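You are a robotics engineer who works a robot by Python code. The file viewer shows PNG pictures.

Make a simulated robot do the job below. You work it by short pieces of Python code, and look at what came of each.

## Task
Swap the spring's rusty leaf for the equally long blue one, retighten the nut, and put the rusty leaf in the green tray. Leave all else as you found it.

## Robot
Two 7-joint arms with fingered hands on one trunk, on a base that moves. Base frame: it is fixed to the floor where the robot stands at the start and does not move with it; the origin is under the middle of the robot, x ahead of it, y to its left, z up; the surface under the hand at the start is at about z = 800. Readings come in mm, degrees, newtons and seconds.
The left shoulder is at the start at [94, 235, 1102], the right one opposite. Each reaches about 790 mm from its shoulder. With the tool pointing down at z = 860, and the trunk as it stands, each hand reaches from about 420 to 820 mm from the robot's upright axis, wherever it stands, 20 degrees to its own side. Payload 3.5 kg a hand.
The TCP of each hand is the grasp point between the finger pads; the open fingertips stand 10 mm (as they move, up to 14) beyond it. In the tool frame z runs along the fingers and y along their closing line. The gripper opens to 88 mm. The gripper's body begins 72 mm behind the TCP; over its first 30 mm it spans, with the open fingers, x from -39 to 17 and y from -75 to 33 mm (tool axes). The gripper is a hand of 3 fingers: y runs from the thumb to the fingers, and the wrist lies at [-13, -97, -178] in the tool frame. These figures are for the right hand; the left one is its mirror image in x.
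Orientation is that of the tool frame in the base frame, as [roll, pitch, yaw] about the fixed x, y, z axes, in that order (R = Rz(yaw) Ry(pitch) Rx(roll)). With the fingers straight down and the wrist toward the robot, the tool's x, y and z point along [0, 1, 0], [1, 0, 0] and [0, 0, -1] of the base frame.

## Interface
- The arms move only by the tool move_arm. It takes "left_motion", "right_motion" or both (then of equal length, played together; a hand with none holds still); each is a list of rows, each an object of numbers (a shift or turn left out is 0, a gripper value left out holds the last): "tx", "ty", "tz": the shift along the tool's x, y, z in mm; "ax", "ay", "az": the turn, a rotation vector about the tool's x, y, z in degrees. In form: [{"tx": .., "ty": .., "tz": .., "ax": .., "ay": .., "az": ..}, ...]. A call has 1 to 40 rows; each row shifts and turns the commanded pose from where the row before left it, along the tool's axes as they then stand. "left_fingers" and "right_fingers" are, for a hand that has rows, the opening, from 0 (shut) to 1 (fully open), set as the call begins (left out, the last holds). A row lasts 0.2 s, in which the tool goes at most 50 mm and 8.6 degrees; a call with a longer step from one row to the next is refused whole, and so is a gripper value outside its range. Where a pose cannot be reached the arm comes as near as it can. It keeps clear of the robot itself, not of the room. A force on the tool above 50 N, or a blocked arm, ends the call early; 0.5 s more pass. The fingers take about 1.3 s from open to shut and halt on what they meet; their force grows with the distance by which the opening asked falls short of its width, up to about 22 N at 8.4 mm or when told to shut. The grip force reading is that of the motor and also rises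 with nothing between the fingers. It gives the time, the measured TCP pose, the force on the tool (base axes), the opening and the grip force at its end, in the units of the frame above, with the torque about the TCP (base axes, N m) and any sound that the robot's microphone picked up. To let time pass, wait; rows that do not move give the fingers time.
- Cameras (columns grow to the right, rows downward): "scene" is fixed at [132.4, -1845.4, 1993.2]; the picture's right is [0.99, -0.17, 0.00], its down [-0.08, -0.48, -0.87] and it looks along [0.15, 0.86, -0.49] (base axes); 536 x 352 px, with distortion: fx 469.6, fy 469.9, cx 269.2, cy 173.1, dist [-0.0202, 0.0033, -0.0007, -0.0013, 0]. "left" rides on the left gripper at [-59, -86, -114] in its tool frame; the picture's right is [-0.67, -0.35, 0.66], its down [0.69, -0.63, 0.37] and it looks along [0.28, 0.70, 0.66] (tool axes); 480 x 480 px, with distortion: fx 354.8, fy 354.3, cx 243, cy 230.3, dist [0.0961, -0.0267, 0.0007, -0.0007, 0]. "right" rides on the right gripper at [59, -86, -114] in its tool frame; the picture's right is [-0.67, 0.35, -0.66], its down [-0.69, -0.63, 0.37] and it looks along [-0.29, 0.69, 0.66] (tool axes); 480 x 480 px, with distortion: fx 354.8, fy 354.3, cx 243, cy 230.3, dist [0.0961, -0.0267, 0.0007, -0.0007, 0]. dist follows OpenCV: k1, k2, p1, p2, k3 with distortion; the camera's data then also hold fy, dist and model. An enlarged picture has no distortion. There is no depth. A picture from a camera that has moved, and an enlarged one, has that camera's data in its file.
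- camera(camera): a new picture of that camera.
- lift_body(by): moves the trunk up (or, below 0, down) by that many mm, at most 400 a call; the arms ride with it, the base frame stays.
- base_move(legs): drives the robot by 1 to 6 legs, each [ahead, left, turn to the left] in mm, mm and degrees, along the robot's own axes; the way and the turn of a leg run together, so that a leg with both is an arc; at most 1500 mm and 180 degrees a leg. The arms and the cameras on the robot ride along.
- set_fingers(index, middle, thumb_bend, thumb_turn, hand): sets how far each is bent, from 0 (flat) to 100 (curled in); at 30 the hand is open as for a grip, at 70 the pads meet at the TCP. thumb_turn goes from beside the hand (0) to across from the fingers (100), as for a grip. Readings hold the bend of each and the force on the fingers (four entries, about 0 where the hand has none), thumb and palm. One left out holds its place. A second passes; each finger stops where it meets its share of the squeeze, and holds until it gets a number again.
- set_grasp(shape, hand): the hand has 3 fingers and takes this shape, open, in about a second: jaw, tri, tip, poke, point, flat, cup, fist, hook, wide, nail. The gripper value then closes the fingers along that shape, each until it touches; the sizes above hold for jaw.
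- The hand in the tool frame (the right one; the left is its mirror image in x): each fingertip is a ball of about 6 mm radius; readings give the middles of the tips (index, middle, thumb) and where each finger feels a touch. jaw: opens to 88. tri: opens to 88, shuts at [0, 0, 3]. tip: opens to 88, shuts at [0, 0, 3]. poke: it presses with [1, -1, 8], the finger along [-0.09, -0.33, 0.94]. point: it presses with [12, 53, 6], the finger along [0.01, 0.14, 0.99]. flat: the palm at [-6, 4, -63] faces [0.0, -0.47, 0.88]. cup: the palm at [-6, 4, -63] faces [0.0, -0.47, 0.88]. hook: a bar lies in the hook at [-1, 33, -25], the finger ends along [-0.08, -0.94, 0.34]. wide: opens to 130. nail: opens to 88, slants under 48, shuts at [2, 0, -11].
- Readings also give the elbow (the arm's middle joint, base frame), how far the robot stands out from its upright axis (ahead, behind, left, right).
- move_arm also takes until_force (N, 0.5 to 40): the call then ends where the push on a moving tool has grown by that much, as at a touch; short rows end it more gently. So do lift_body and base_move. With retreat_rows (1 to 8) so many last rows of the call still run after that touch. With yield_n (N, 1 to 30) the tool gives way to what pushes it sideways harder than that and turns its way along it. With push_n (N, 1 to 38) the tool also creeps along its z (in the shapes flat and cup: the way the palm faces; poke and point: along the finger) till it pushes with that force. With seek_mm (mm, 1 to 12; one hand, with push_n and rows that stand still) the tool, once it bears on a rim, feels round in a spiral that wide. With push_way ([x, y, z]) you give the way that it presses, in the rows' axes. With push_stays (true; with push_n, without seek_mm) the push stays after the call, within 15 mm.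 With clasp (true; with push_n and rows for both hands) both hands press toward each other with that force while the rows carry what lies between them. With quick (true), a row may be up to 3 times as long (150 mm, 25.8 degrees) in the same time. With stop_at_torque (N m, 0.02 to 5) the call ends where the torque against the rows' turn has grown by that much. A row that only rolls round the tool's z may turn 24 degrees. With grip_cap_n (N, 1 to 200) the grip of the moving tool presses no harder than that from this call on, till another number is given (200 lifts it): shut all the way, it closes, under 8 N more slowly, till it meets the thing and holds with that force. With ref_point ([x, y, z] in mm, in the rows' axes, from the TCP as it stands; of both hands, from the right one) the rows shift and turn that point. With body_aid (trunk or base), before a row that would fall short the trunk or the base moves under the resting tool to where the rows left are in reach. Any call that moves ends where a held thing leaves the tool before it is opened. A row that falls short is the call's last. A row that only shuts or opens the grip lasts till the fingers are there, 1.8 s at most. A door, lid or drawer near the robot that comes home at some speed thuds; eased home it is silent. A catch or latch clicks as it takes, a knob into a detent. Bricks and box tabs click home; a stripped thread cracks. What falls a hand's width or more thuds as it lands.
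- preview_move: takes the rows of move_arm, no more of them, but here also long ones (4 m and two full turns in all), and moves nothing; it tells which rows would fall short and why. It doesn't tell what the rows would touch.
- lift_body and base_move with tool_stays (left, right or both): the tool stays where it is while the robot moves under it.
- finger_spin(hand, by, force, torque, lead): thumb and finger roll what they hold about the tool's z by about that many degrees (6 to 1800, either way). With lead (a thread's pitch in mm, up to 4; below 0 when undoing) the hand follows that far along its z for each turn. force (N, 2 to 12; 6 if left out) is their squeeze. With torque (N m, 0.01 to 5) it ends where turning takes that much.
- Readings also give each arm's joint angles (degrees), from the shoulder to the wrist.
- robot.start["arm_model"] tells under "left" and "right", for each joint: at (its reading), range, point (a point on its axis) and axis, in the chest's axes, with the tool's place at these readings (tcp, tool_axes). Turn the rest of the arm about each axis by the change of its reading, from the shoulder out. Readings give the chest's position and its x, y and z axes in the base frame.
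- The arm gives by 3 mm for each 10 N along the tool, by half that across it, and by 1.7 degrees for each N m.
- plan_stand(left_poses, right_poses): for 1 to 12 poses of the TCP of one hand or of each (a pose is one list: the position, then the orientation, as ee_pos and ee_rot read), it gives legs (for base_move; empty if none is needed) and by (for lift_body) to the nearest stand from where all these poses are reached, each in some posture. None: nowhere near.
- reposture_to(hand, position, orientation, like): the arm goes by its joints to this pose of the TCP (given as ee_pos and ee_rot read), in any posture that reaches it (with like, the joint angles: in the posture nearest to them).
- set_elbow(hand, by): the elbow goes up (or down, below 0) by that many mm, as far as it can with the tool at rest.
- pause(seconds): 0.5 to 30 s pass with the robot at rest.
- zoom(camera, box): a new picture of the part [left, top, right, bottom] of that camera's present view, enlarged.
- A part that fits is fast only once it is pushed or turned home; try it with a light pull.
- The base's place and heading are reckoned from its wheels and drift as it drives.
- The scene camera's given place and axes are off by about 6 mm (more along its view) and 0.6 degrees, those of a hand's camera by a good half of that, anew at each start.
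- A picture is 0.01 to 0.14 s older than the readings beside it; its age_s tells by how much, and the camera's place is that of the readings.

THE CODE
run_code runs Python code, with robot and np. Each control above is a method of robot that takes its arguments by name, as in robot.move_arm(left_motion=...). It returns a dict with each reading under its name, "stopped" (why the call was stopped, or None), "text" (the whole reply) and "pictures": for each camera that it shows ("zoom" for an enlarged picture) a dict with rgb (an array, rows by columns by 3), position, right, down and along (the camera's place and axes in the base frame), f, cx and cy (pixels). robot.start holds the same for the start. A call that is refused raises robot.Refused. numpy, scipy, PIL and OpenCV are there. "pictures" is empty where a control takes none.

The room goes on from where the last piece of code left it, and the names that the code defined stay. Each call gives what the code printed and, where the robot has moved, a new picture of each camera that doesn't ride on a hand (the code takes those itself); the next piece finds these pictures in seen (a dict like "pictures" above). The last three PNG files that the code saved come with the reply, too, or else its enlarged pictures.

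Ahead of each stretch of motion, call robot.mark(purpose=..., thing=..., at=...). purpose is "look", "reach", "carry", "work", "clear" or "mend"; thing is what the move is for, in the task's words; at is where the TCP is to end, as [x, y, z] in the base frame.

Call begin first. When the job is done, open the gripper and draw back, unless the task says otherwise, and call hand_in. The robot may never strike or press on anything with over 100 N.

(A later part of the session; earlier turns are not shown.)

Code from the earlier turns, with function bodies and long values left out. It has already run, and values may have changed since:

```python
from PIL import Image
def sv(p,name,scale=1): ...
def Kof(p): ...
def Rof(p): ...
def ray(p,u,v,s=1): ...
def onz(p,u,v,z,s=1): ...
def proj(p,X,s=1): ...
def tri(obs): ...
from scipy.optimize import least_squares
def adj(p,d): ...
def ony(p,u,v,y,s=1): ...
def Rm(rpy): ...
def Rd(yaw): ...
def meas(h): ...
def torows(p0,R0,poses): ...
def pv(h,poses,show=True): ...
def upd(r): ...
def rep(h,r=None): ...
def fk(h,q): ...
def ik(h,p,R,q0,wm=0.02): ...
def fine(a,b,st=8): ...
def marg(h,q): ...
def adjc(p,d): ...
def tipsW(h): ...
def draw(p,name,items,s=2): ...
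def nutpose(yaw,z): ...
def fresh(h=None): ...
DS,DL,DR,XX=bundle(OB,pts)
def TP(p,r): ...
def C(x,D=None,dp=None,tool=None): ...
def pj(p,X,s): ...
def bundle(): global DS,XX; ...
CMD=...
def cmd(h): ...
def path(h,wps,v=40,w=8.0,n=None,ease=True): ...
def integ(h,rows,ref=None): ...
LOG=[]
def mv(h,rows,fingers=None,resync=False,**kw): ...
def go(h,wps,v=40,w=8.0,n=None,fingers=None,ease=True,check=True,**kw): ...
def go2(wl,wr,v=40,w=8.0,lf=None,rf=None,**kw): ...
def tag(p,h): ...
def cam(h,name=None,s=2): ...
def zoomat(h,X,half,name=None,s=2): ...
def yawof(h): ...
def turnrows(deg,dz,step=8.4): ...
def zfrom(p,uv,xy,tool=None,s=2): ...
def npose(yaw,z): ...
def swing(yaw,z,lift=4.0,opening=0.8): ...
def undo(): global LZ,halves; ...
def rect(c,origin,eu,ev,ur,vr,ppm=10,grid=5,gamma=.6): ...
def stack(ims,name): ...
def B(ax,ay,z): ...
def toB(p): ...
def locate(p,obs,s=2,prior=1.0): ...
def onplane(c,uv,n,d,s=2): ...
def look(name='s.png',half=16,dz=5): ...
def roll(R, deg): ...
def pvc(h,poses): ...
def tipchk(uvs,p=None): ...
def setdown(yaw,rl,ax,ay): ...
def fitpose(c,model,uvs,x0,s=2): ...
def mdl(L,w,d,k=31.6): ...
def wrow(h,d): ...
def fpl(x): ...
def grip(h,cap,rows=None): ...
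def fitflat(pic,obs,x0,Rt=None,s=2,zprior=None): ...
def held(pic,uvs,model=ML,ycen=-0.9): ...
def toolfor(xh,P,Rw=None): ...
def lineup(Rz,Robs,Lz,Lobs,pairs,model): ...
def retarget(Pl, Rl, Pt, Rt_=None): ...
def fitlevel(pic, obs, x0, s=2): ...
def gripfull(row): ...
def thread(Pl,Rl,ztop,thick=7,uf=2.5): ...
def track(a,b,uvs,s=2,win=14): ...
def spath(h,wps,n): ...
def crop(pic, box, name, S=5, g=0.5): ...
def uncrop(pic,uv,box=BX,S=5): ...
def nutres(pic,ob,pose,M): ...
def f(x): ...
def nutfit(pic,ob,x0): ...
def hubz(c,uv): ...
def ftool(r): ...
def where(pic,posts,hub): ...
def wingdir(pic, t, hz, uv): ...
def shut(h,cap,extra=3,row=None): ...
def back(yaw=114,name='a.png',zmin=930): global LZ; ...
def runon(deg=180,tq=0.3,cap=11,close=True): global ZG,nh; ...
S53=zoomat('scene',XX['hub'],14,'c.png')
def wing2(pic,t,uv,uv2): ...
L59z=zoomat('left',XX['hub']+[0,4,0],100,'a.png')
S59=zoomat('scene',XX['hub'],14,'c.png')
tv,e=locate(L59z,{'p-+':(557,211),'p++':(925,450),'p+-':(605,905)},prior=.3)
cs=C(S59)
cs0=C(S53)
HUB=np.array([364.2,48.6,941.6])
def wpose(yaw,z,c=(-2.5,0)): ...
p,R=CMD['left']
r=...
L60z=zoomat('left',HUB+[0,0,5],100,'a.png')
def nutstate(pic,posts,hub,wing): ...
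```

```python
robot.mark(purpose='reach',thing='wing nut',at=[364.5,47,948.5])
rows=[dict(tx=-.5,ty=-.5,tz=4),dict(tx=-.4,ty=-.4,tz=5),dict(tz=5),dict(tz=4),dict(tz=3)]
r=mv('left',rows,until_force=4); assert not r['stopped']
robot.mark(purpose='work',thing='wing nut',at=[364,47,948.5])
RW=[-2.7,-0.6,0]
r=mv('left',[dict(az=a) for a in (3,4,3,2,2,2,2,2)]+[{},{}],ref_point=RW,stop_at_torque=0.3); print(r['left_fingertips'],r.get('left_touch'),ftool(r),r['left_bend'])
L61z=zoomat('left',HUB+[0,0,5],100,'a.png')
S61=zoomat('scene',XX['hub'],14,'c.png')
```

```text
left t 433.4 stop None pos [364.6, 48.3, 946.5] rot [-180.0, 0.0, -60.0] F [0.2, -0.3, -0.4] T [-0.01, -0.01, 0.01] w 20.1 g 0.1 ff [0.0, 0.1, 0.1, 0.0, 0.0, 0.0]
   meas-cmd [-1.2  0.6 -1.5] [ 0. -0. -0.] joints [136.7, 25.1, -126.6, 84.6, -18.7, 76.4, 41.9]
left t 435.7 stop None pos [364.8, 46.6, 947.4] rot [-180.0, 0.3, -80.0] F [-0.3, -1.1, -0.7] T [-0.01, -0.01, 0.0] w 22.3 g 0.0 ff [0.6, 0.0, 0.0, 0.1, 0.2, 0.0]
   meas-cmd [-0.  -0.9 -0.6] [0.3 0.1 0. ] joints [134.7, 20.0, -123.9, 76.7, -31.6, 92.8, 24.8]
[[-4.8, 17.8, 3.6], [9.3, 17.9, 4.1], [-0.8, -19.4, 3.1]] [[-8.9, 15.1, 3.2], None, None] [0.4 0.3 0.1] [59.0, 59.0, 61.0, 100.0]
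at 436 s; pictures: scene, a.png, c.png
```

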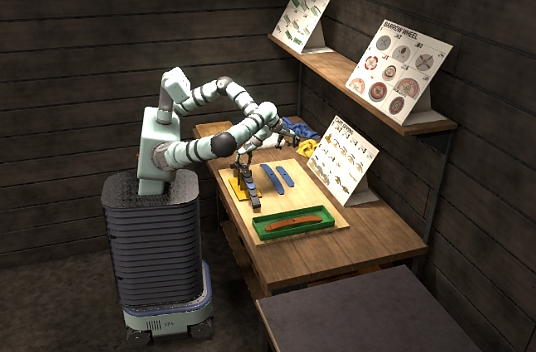

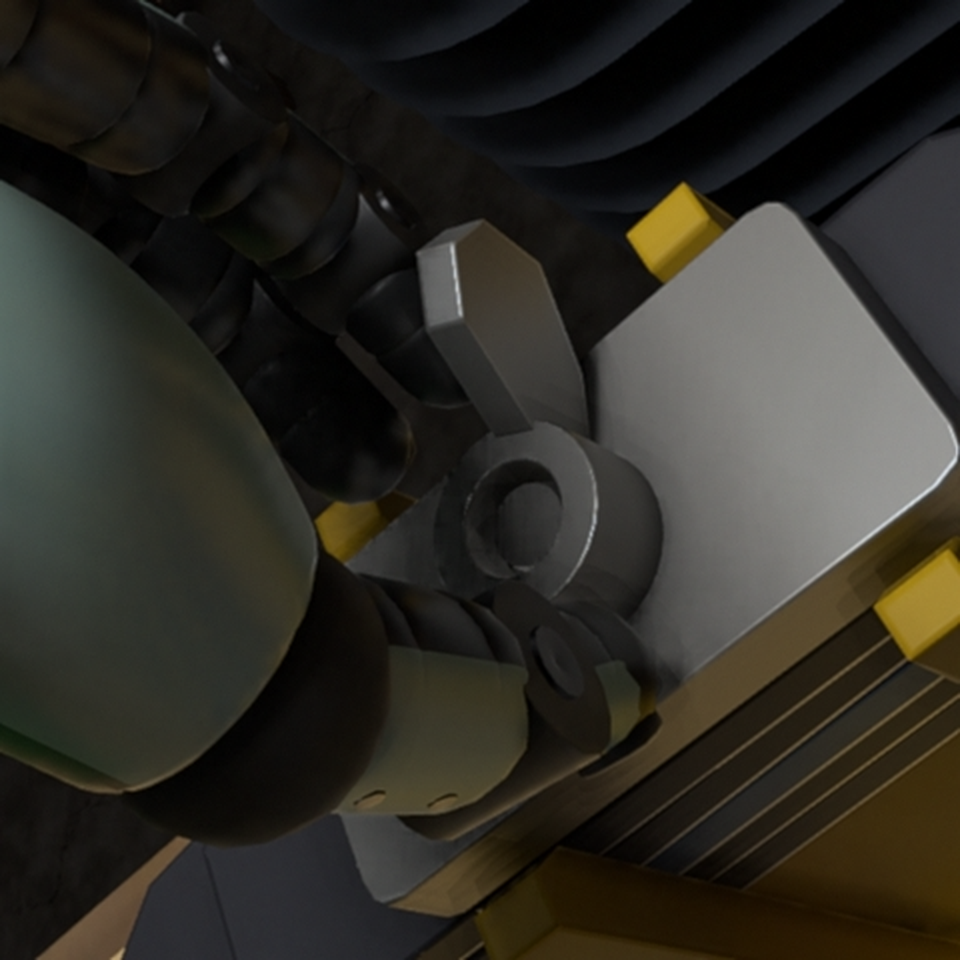

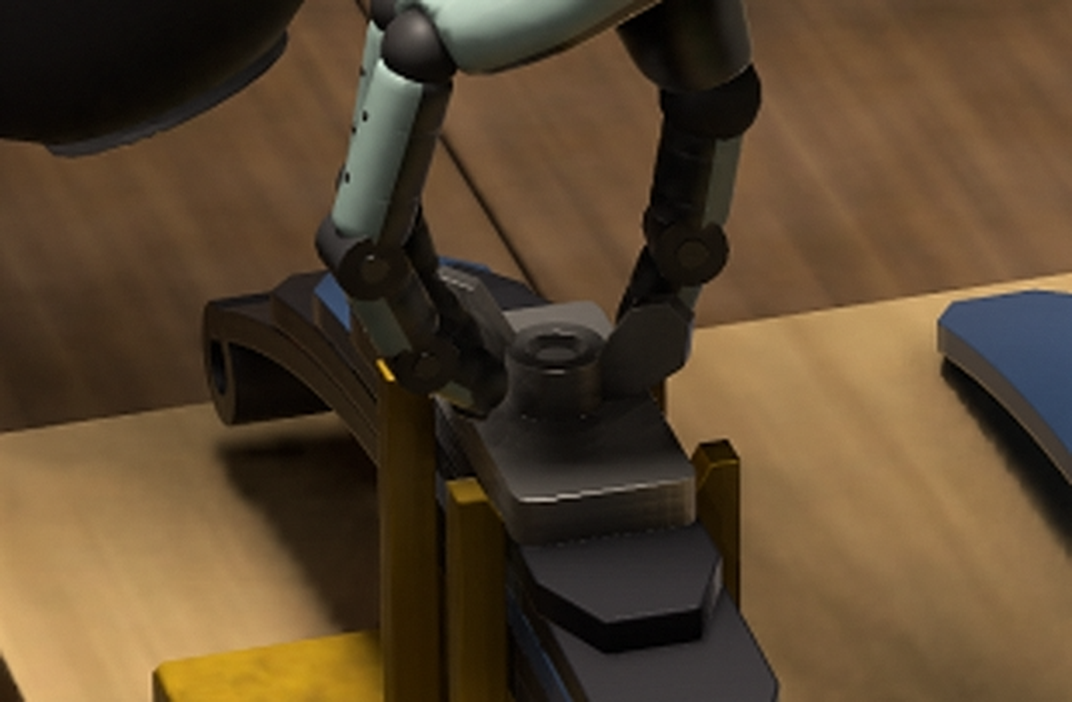

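```python
r=mv('left',[dict(az=2)]*4+[{},{}],ref_point=[-3.5,3,0],stop_at_torque=0.35); print(r['left_fingertips'],r.get('left_touch'),ftool(r),r['left_bend'])
L62z=zoomat('left',HUB+[0,0,5],100,'a.png')
S62=zoomat('scene',XX['hub'],14,'c.png')
```

```text
left t 437.3 stop None pos [364.8, 47.2, 949.0] rot [179.9, 0.0, -87.7] F [0.4, -0.6, -0.9] T [0.01, 0.02, 0.16] w 23.3 g 0.0 ff [4.8, 0.0, 0.0, 0.0, 3.7, 0.0]
   meas-cmd [0.4 0.1 1. ] [-0.   0.1  0.3] joints [134.4, 18.1, -123.0, 74.4, -36.5, 98.1, 17.7]
[[-5.6, 18.1, 3.9], [9.3, 17.9, 4.1], [-2.0, -18.8, 3.2]] [[-7.7, 17.2, 3.1], None, [3.3, -17.0, 2.9]] [0.9 0.4 0.7] [58.0, 59.0, 59.0, 100.0]
at 437 s; pictures: scene, a.png, c.png
```

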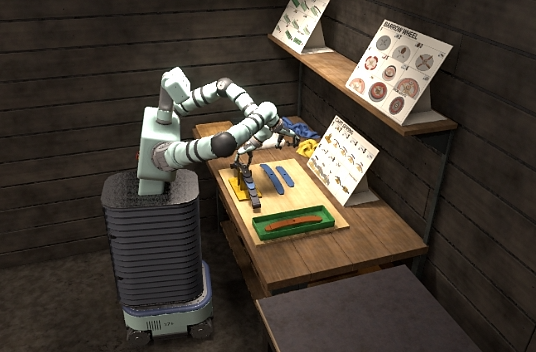

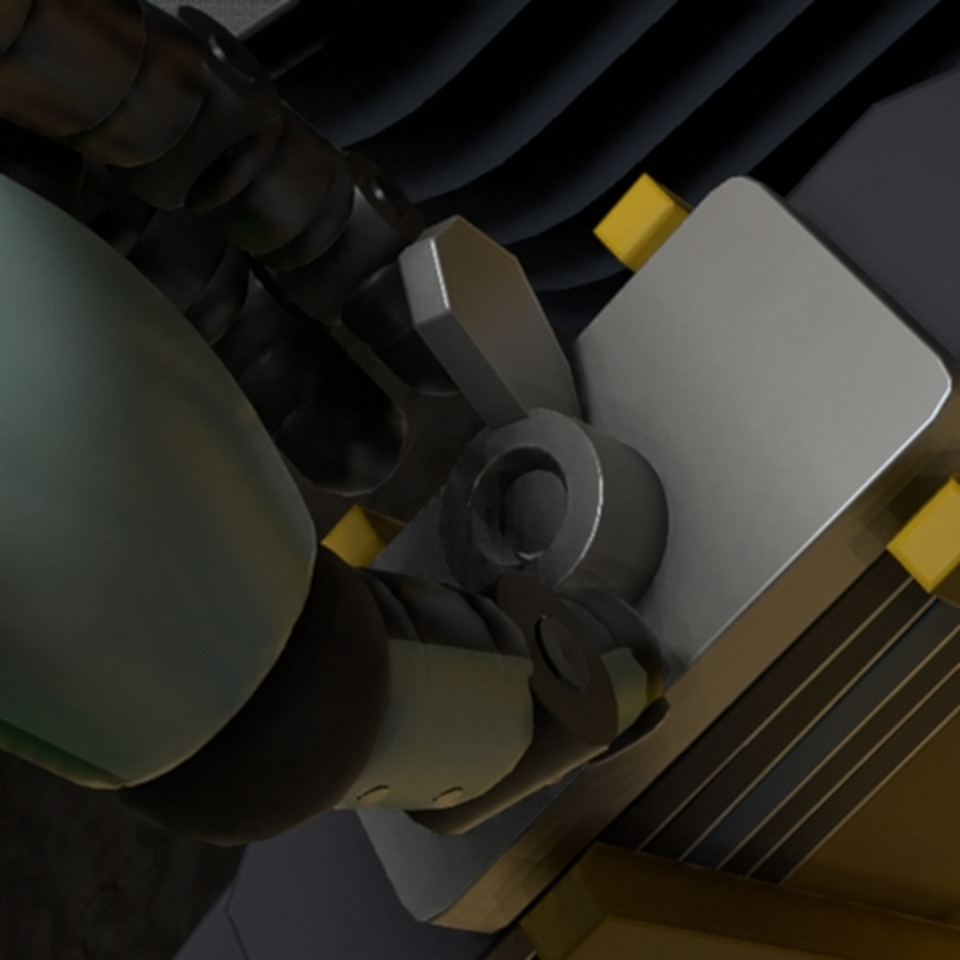

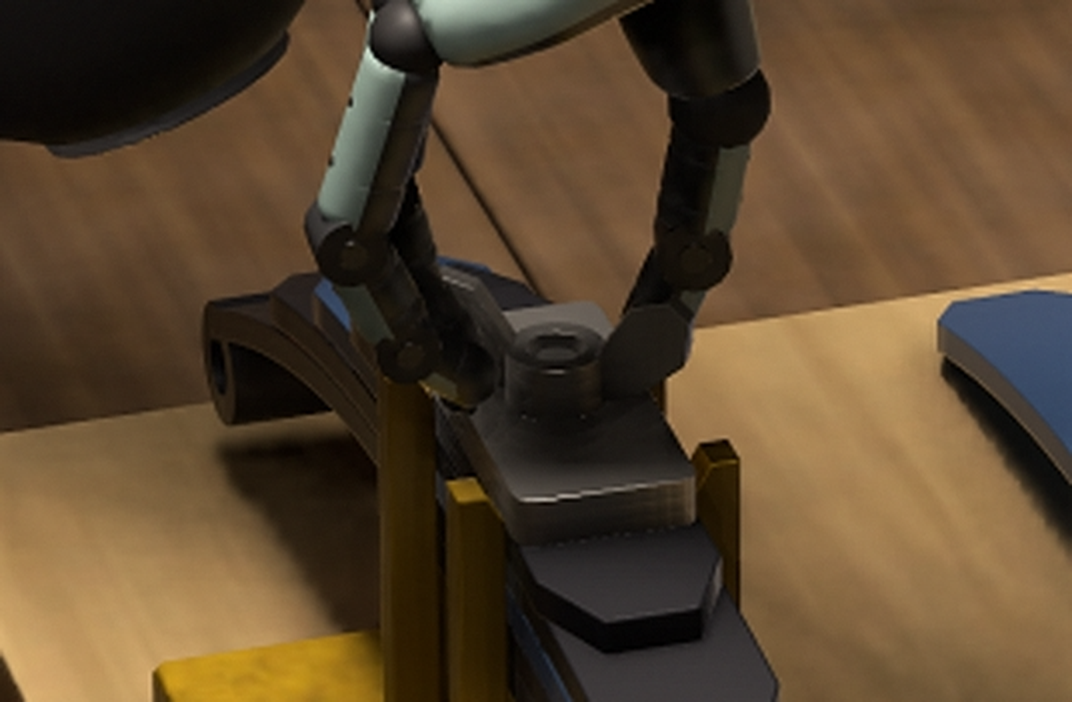

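```python
r=mv('left',[dict(az=2)]*4+[{},{}],ref_point=[-3.5,3,0],stop_at_torque=0.3); print(r['left_fingertips'],r.get('left_touch'),ftool(r),r['left_bend'])
L63z=zoomat('left',HUB+[0,0,5],100,'a.png')
S63=zoomat('scene',XX['hub'],14,'c.png')
```

```text
left t 439.6 stop None pos [363.4, 46.7, 946.6] rot [179.9, 0.0, -95.2] F [0.1, 0.8, 0.4] T [0.02, 0.01, 0.44] w 23.5 g 0.1 ff [11.5, 0.0, 0.1, 0.0, 12.3, 0.1]
   meas-cmd [-0.5  0.  -1.4] [0.  0.1 0.8] joints [134.3, 16.0, -122.4, 72.2, -41.3, 103.2, 10.6]
[[-6.1, 17.6, 4.4], [9.3, 17.9, 4.1], [-0.2, -19.7, 3.2]] [[-8.4, 17.3, 3.8], None, [2.7, -17.9, 3.0]] [-0.2 -0.6 -1.3] [59.0, 59.0, 59.0, 100.0]
at 440 s; pictures: scene, a.png, c.png
```

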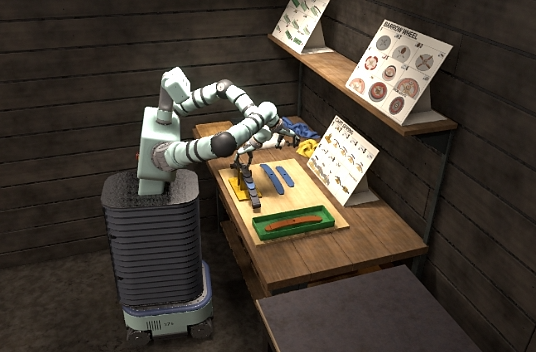

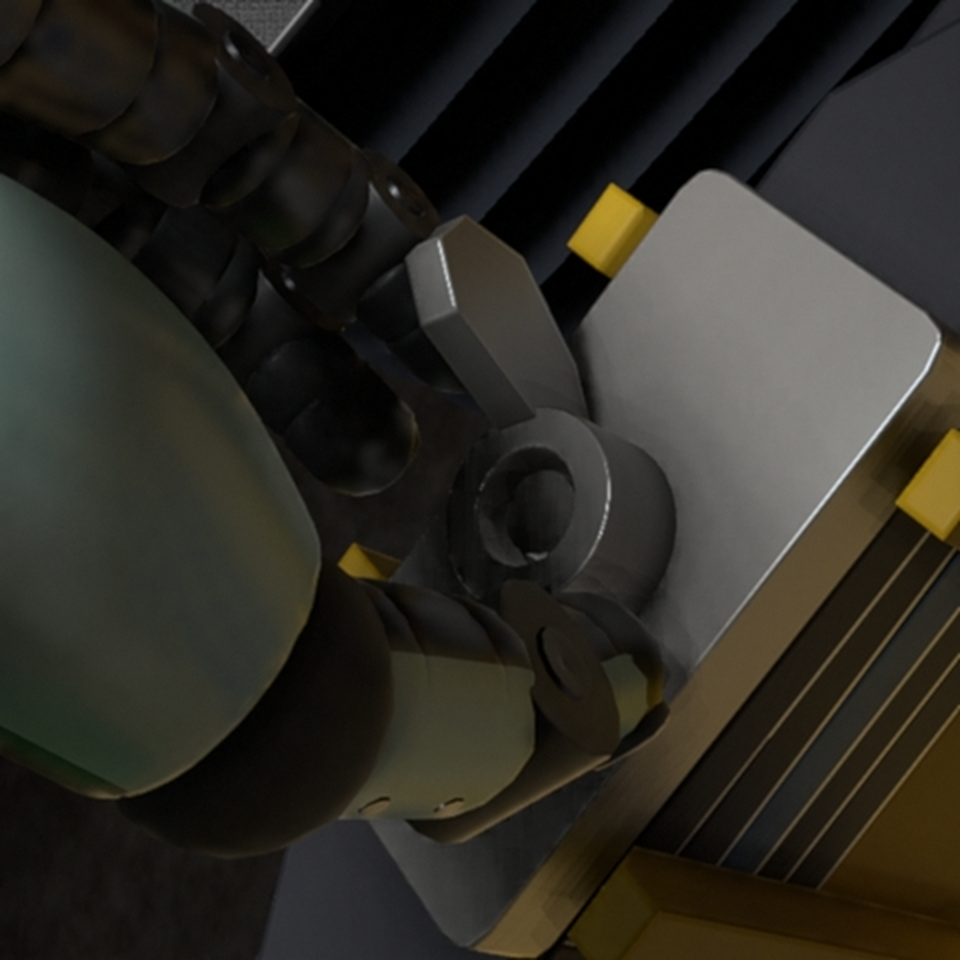

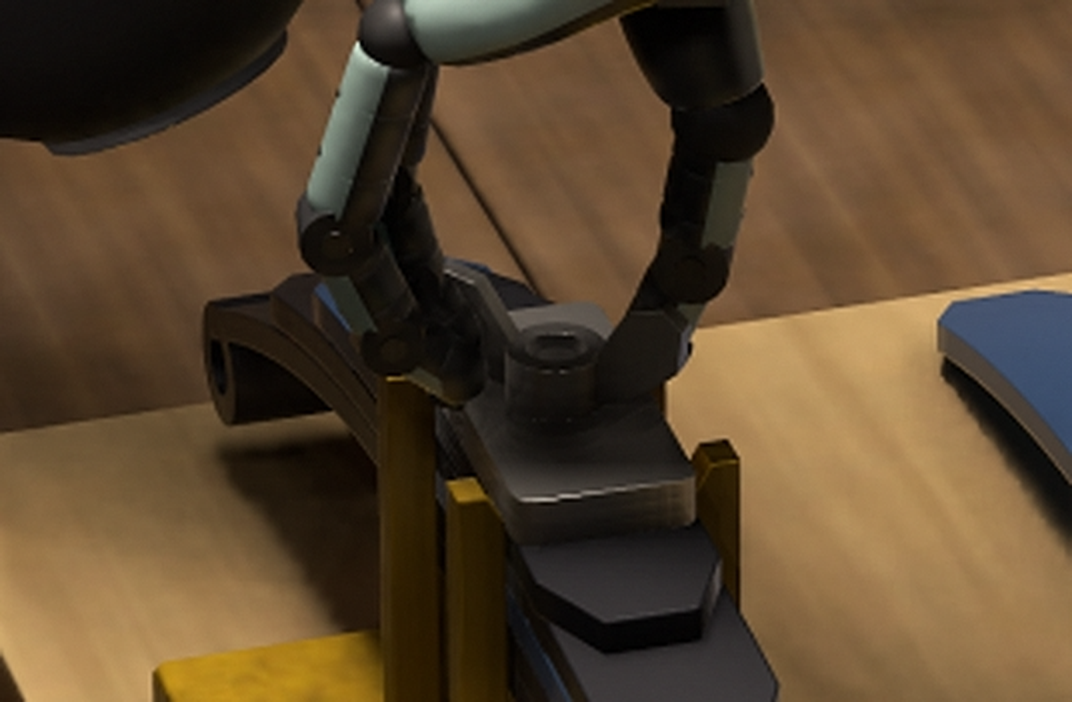

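```python
r=mv('left',[dict(az=2)]*4+[{},{}],ref_point=[-3.0,0.5,0],stop_at_torque=0.22); print(r['left_fingertips'],r.get('left_touch'),ftool(r),r['left_bend'])
L64z=zoomat('left',HUB+[0,0,5],100,'a.png')
S64=zoomat('scene',XX['hub'],14,'c.png')
print([l for t in LOG[-12:] for l in t.split('\n') if 'sound' in l or 'heard' in l or 'microphone' in l])
```

```text
left t 441.3 stop None pos [363.7, 48.0, 947.6] rot [180.0, -0.2, -103.0] F [0.9, 3.4, -1.4] T [0.01, 0.03, 0.35] w 22.6 g 0.1 ff [9.1, 0.0, 0.0, 0.0, 12.5, 0.0]
   meas-cmd [ 0.2  1.3 -0.4] [-0.2  0.   1. ] joints [134.4, 14.2, -122.0, 70.6, -46.1, 107.8, 2.9]
[[-6.1, 17.6, 4.4], [9.3, 17.9, 4.1], [0.7, -17.3, 1.9]] [[-9.1, 16.4, 4.2], None, [3.6, -17.1, 2.2]] [-3.4 -0.2 -0.1] [59.0, 59.0, 59.0, 100.0]
[]
at 441 s; pictures: scene, a.png, c.png
```

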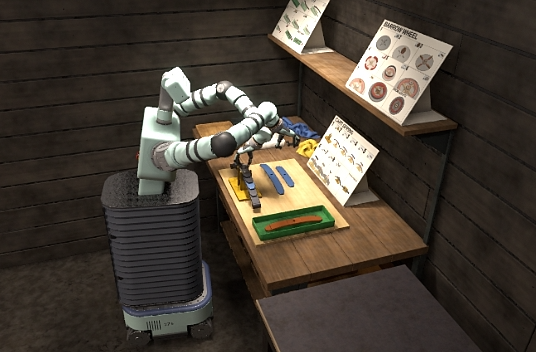

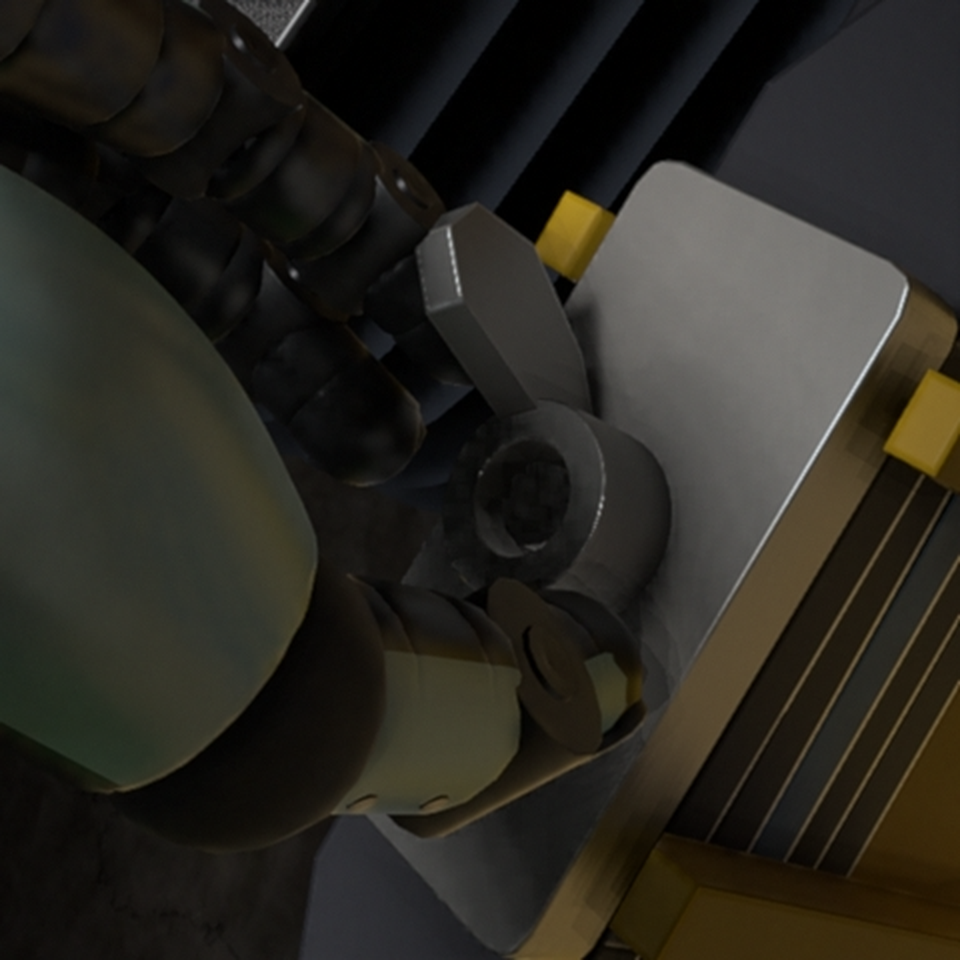

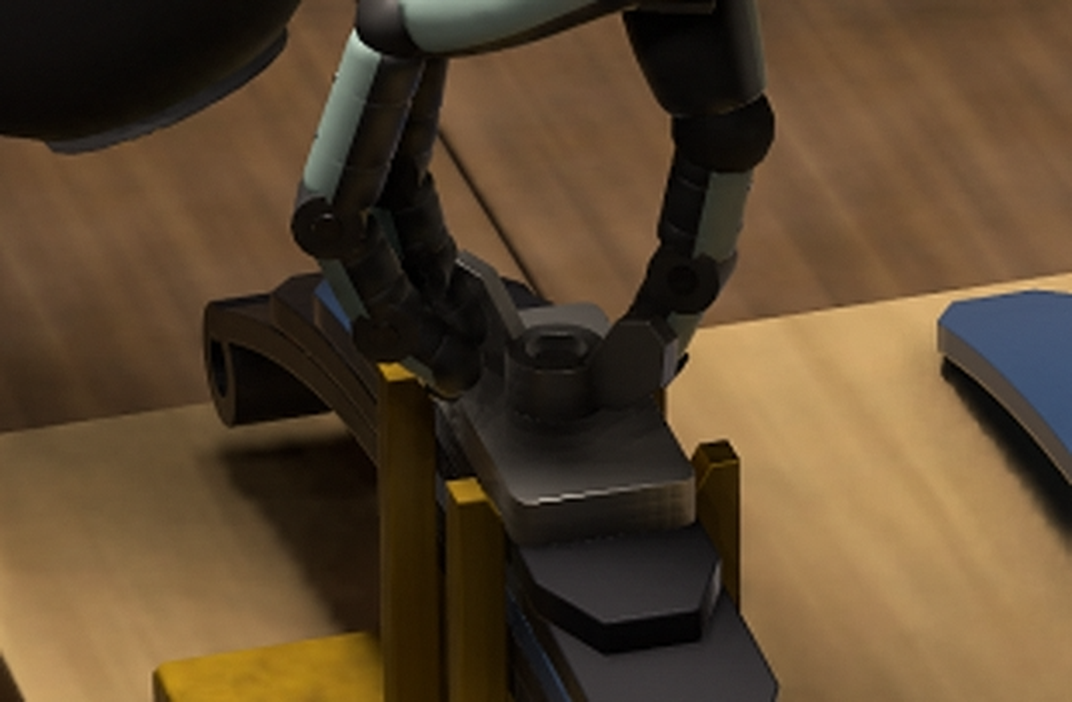

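```python
def nutstate(pic,posts,hub,wing):
    t,e=locate(pic,posts,prior=.3); R=pic['tool'][1]; c=C(pic,tool=(t,R))
    hz,e2=hubz(c,hub)
    VV=[(15.7,12.2),(22.8,14.7),(26.6,10.6),(25.4,1.2)]
    def f(x):
        Rw=Rd(x[0]); P=np.r_[XX['hub'][:2],x[1]]
        return np.concatenate([pj(c,P+Rw.apply([-a,-2.1,-b]),2)-uv for (a,b),uv in zip(VV,wing) if uv])
    so=least_squares(f,[-20,942])
    it=R.inv().apply(np.r_[XX['hub'][:2],hz]-t)
    print('shift',pic['tool'][0]-t,'hub top %.2f'%hz,e2,'wing',so.x,so.fun,'hub in tool',it); return it,so.x[0]
nutstate(L61z,{'p-+':(677,230),'p++':(930,603),'p+-':(520,910)},(514,519),[(463,321),(453,243),(483,220),(541,263)])
nutstate(L62z,{'p-+':(640,221),'p++':(942,534),'p+-':(567,905)},(519,505),[(450,312),(433,239),(458,216),(516,255)])
nutstate(L63z,{'p-+':(612,229),'p++':(950,485),'p+-':(613,912)},(525,505),[(456,311),(440,239),(465,215),(523,256)])
nutstate(L64z,{'p-+':(572,235),'p++':(933,422),'p+-':(657,897)},(523,498),[(463,303),(449,227),(477,202),(531,243)])
for d in (15,25,35,45,55): print(d,robot.preview_move(left_motion=turnrows(-d,0),ref_point=[-3,0,0])['text'][:250])
```

```text
shift [ 1.4  3.  -1.9] hub top 942.00 [ 0.5 -1.2] wing [-21.  940.2] [ 4.8 -2.4  0.3 -3.7 -1.7 -0.4 -1.8  3.7] hub in tool [-0.7  0.4  7.3]
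shift [ 1.4  4.4 -1. ] hub top 942.04 [ 0.3 -0.6] wing [-21.4 940.3] [ 4.1 -2.8 -0.9 -5.2 -1.7 -0.3 -0.2  6.3] hub in tool [-1.4  0.5  8. ]
shift [ 0.8  4.  -2.3] hub top 942.14 [-0.4  0.9] wing [-29.1 940.3] [ 4.5 -1.5 -1.5 -5.6 -1.9  0.2  0.1  5.1] hub in tool [-1.5 -0.2  6.8]
shift [ 0.5  4.6 -1.5] hub top 941.89 [ 0.2 -0.4] wing [-40.6 940.3] [ 2.9 -3.3 -1.4 -5.  -2.9  0.8  2.5  5.8] hub in tool [-0.7  0.5  7.2]
15 every row is in reach
left fingertips at the last pose, as now bent (base frame): [[349.0, 61.0, 943.0], [342.0, 48.0, 943.0], [378.0, 37.0, 945.0]]
25 every row is in reach
left fingertips at the last pose, as now bent (base frame): [[352.0, 63.0, 943.0], [342.0, 51.0, 943.0], [376.0, 34.0, 945.0]]
35 every row is in reach
left fingertips at the last pose, as now bent (base frame): [[354.0, 65.0, 943.0], [343.0, 55.0, 943.0], [373.0, 32.0, 945.0]]
45 every row is in reach
left fingertips at the last pose, as now bent (base frame): [[357.0, 66.0, 943.0], [344.0, 59.0, 943.0], [370.0, 31.0, 945.0]]
55 every row is in reach
left fingertips at the last pose, as now bent (base frame): [[360.0, 67.0, 943.0], [346.0, 62.0, 943.0], [367.0, 30.0, 945.0]]
at 441 s; pictures: scene
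```

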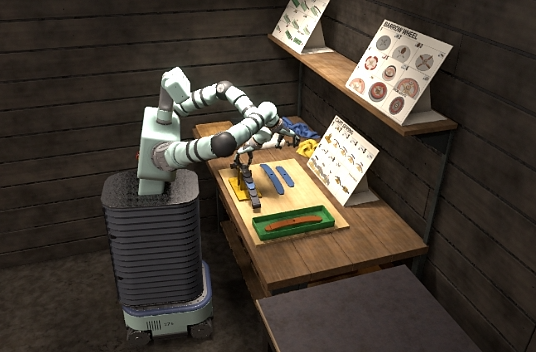

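```python
r=mv('left',[dict(az=2,tx=-.4)]+[dict(az=2.5)]*7,ref_point=[-2.2,0,0],stop_at_torque=0.3); print(r['left_fingertips'],r.get('left_touch'),ftool(r),r['left_bend'])
L65z=zoomat('left',HUB+[0,0,5],100,'a.png')
S65=zoomat('scene',XX['hub'],14,'c.png')
```

```text
left t 443.6 stop stopped in row 7 (left hand): the torque grew by the amount asked; the commanded pose is now the measured one pos [363.3, 45.7, 946.8] rot [179.8, -0.1, -117.4] F [-2.1, -1.1, 0.4] T [-0.03, 0.03, 0.67] w 24.3 g 0.0 ff [20.1, 0.0, 0.0, 0.0, 17.8, 0.1]
   meas-cmd [0. 0. 0.] [0. 0. 0.] joints [133.3, 11.2, -119.6, 68.1, -57.0, 115.0, -9.7]
    ['stopped in row 7 (left hand): the torque grew by the amount asked; the commanded pose is now the measured one']
[[-4.3, 19.7, 3.1], [9.3, 17.9, 4.1], [-5.0, -18.8, 1.6]] [[-7.0, 18.3, 3.5], None, [0.0, -17.8, 2.4]] [ 1.9  1.4 -0.4] [58.0, 59.0, 59.0, 99.0]
at 444 s; pictures: scene, a.png, c.png
```

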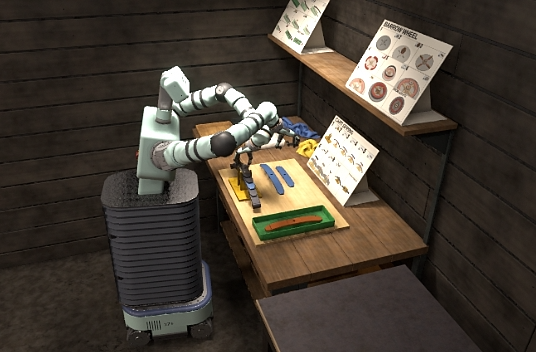

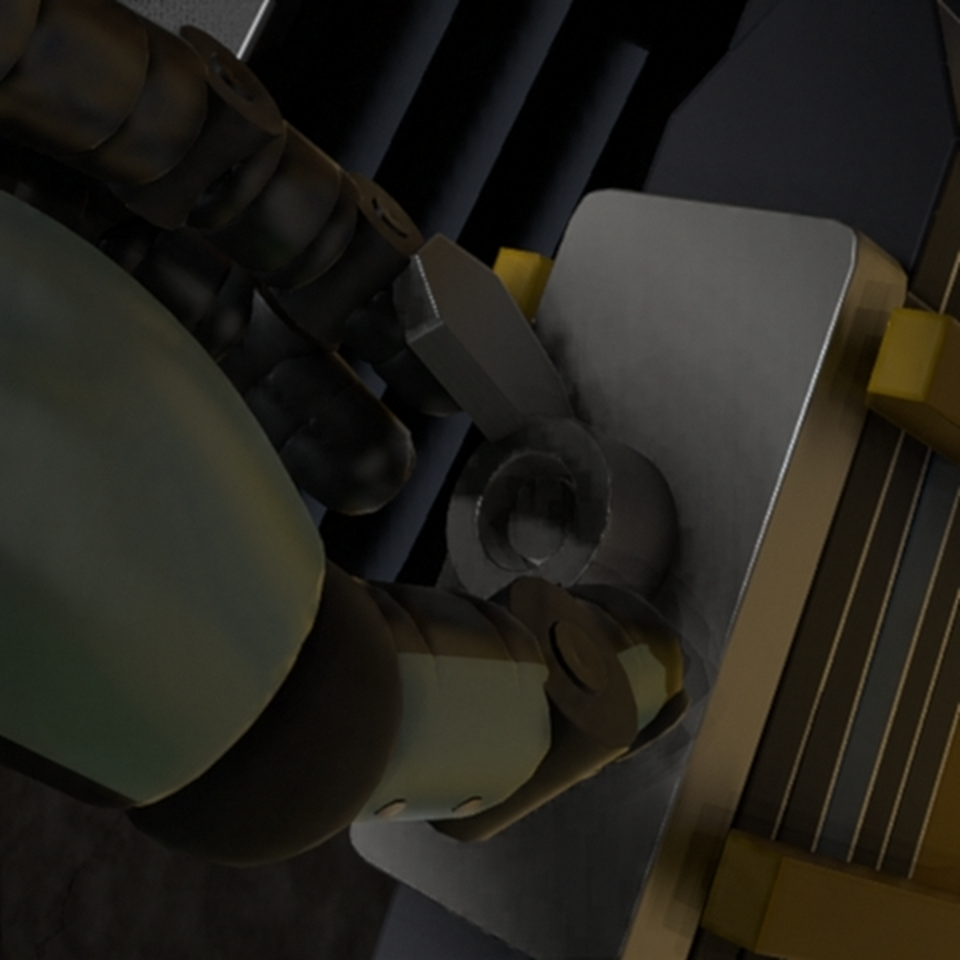

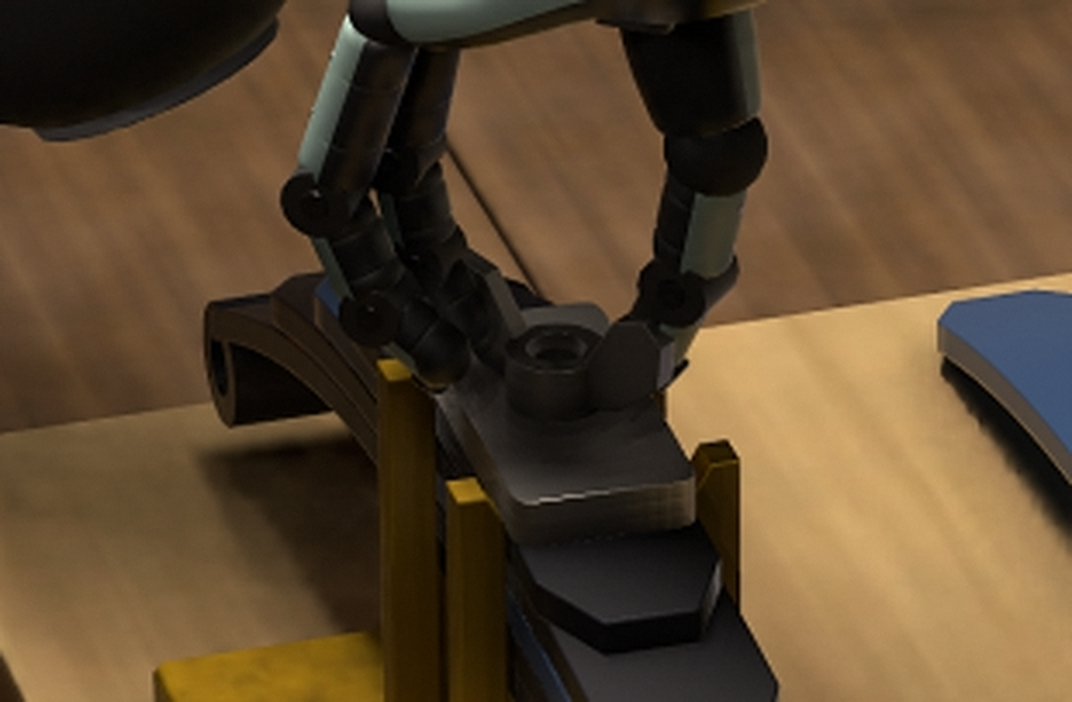

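```python
nutstate(L65z,{'p-+':(512,283),'p++':(907,354),'p+-':(742,893)},(528,511),[(440,323),(419,256),(442,235),(492,271)])
r=upd(robot.pause(seconds=1.0)); rep('left',r)
S66=zoomat('scene',XX['hub'],14,'c.png')
print(np.abs(S66['rgb'].astype(float)-S65['rgb'])[150:210,290:350].mean(),np.abs(S64['rgb'].astype(float)-S63['rgb'])[150:210,290:350].mean())
```

```text
shift [2.7 3.8 0.2] hub top 941.35 [-2.   4.5] wing [-44.4 939.6] [ 4.  -0.7 -4.  -6.3 -5.4 -1.5  6.7  7.9] hub in tool [-3.1 -1.   5.2]
left t 444.6 stop None pos [363.4, 45.9, 946.8] rot [179.7, -0.1, -117.1] F [-2.7, -0.2, 0.6] T [-0.05, 0.0, 0.84] w 23.9 g 0.1 ff [23.3, 0.0, 0.0, 0.1, 21.0, 0.1]
1.9544444444444444 8.98537037037037
at 445 s; pictures: scene, c.png
```

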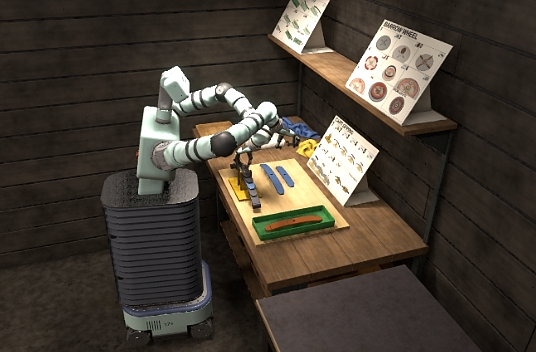

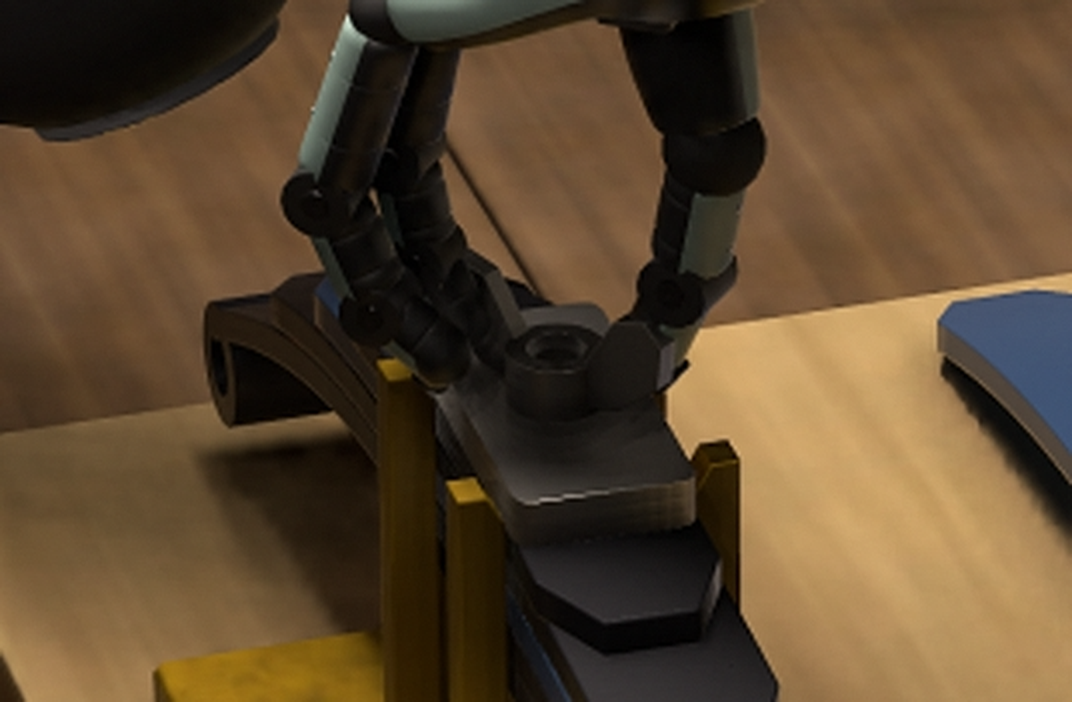

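```python
robot.mark(purpose='clear',thing='wing nut',at=[410,270,1070])
rows=[dict(az=a) for a in (-3,-6,-7,-6,-3)]+[dict(tz=-4),dict(tz=-10),dict(tz=-14)]
r=mv('left',rows,ref_point=[-2.5,0,0]); print(r.get('left_touch'))
assert not r['stopped']
p,R=CMD['left']
r=go('left',[((368,70,1010),Rd(-75)),((410,270,1070),Rd(10))],v=30,fingers=1.0)
F1=cam('left'); sv(F1,'a.png',2)
F2=zoomat('left',HUB-[0,0,10],75,'b.png')
F3=zoomat('scene',B(-100,120,860),62,'c.png')
```

```text
left t 446.8 stop None pos [364.5, 45.3, 976.6] rot [179.8, 0.1, -93.8] F [0.4, -0.2, 0.5] T [-0.01, 0.01, 0.02] w 20.7 g 0.1 ff [0.0, 0.1, 0.0, 0.0, 0.0, 0.0]
   meas-cmd [ 0.  -0.1  1.8] [ 0.1 -0.  -1.4] joints [133.4, 18.6, -117.5, 71.2, -46.3, 107.6, 13.1]
None
left t 450.6 stop None pos [413.4, 269.8, 1070.0] rot [179.7, 0.2, 8.4] F [0.7, -0.2, -0.5] T [0.03, -0.01, 0.01] w 86.7 g 0.0 ff [0.0, 0.1, 0.0, 0.1, 0.0, 0.0]
   meas-cmd [ 3.4 -0.2 -0. ] [-0.3  0.1 -1.6] joints [145.2, 81.3, -123.3, 107.3, -46.2, 63.7, 109.9]
at 451 s; pictures: scene, a.png, b.png, c.png
```

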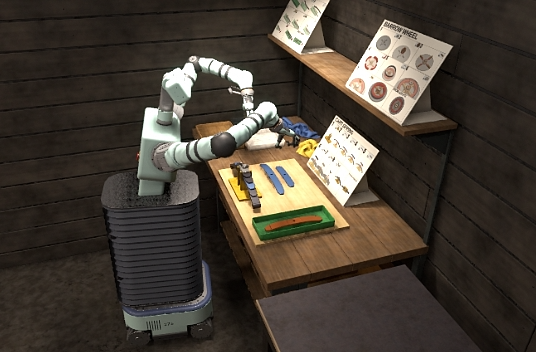

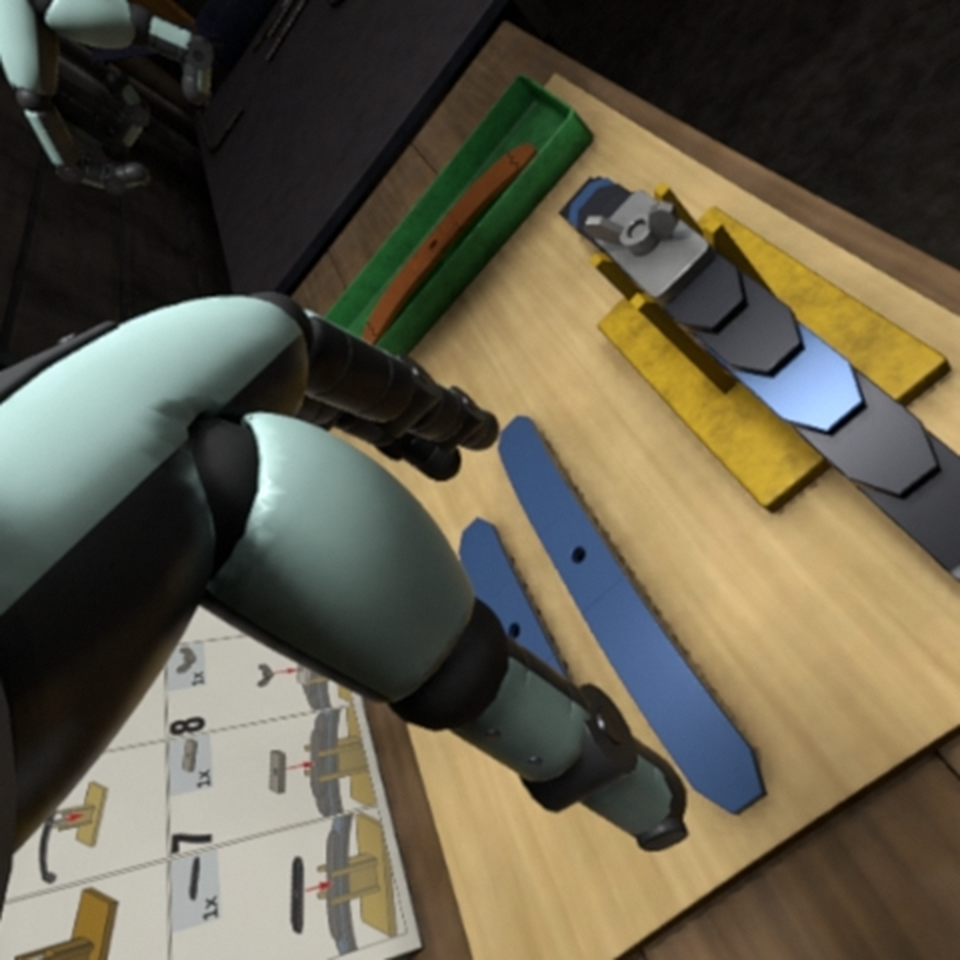

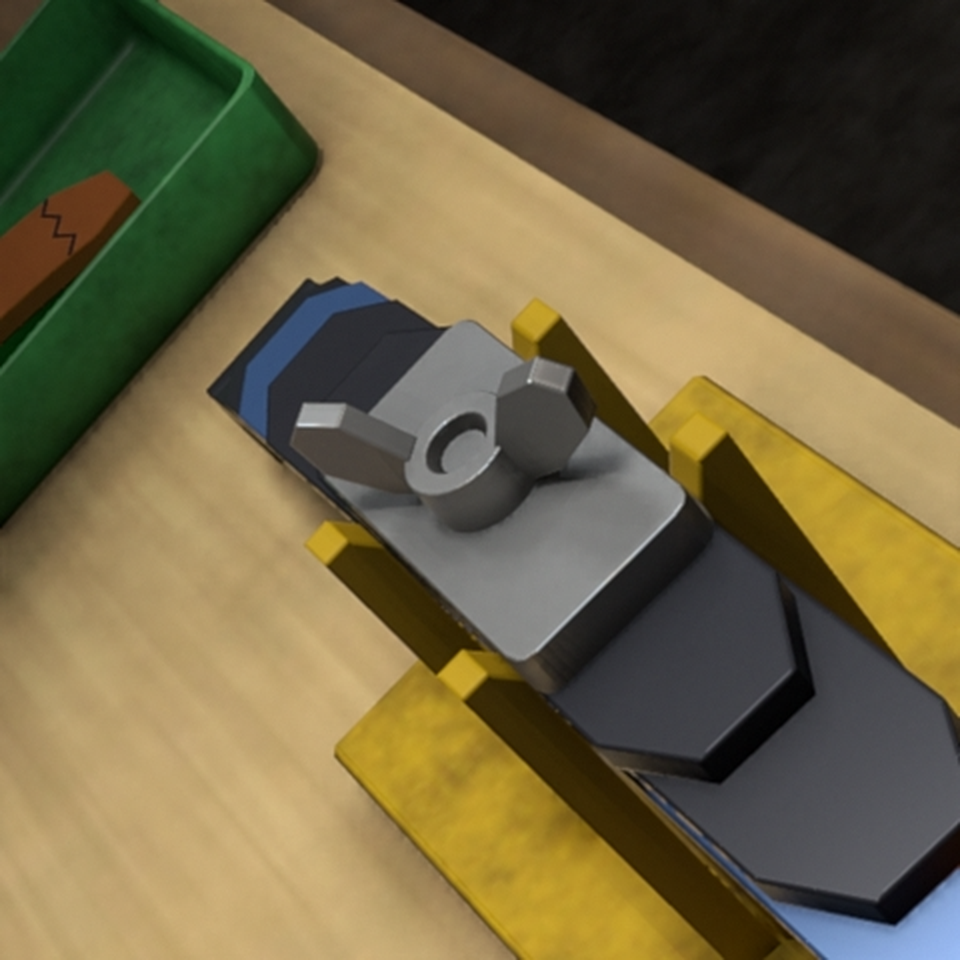

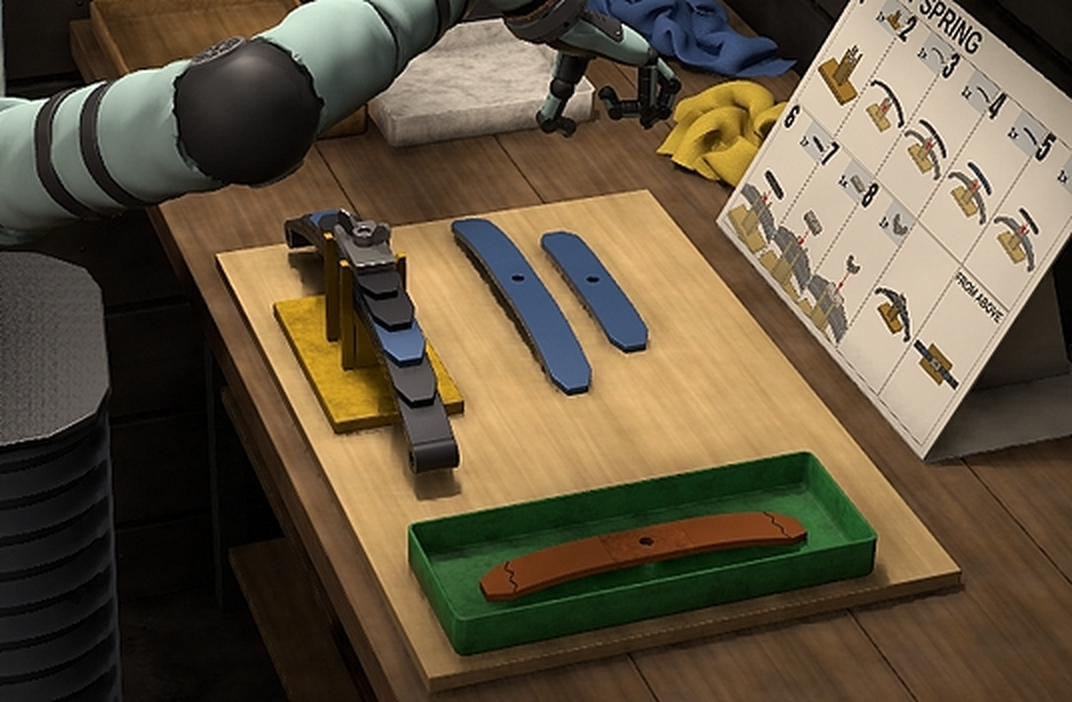

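```python
a=robot.start['pictures']['scene']['rgb']; b=cam('scene')['rgb']
box=(180,90,420,260)
A=Image.fromarray(a).crop(box).resize((960,680),Image.LANCZOS); Bm=Image.fromarray(b).crop(box).resize((960,680),Image.LANCZOS)
A.save('a.png'); Bm.save('b.png')
d=np.abs(a.astype(float)-b).max(2); Image.fromarray((d*3).clip(0,255).astype('uint8')).resize((1072,704),Image.LANCZOS).save('c.png')
```

```text
at 451 s; pictures: a.png, b.png, c.png
```

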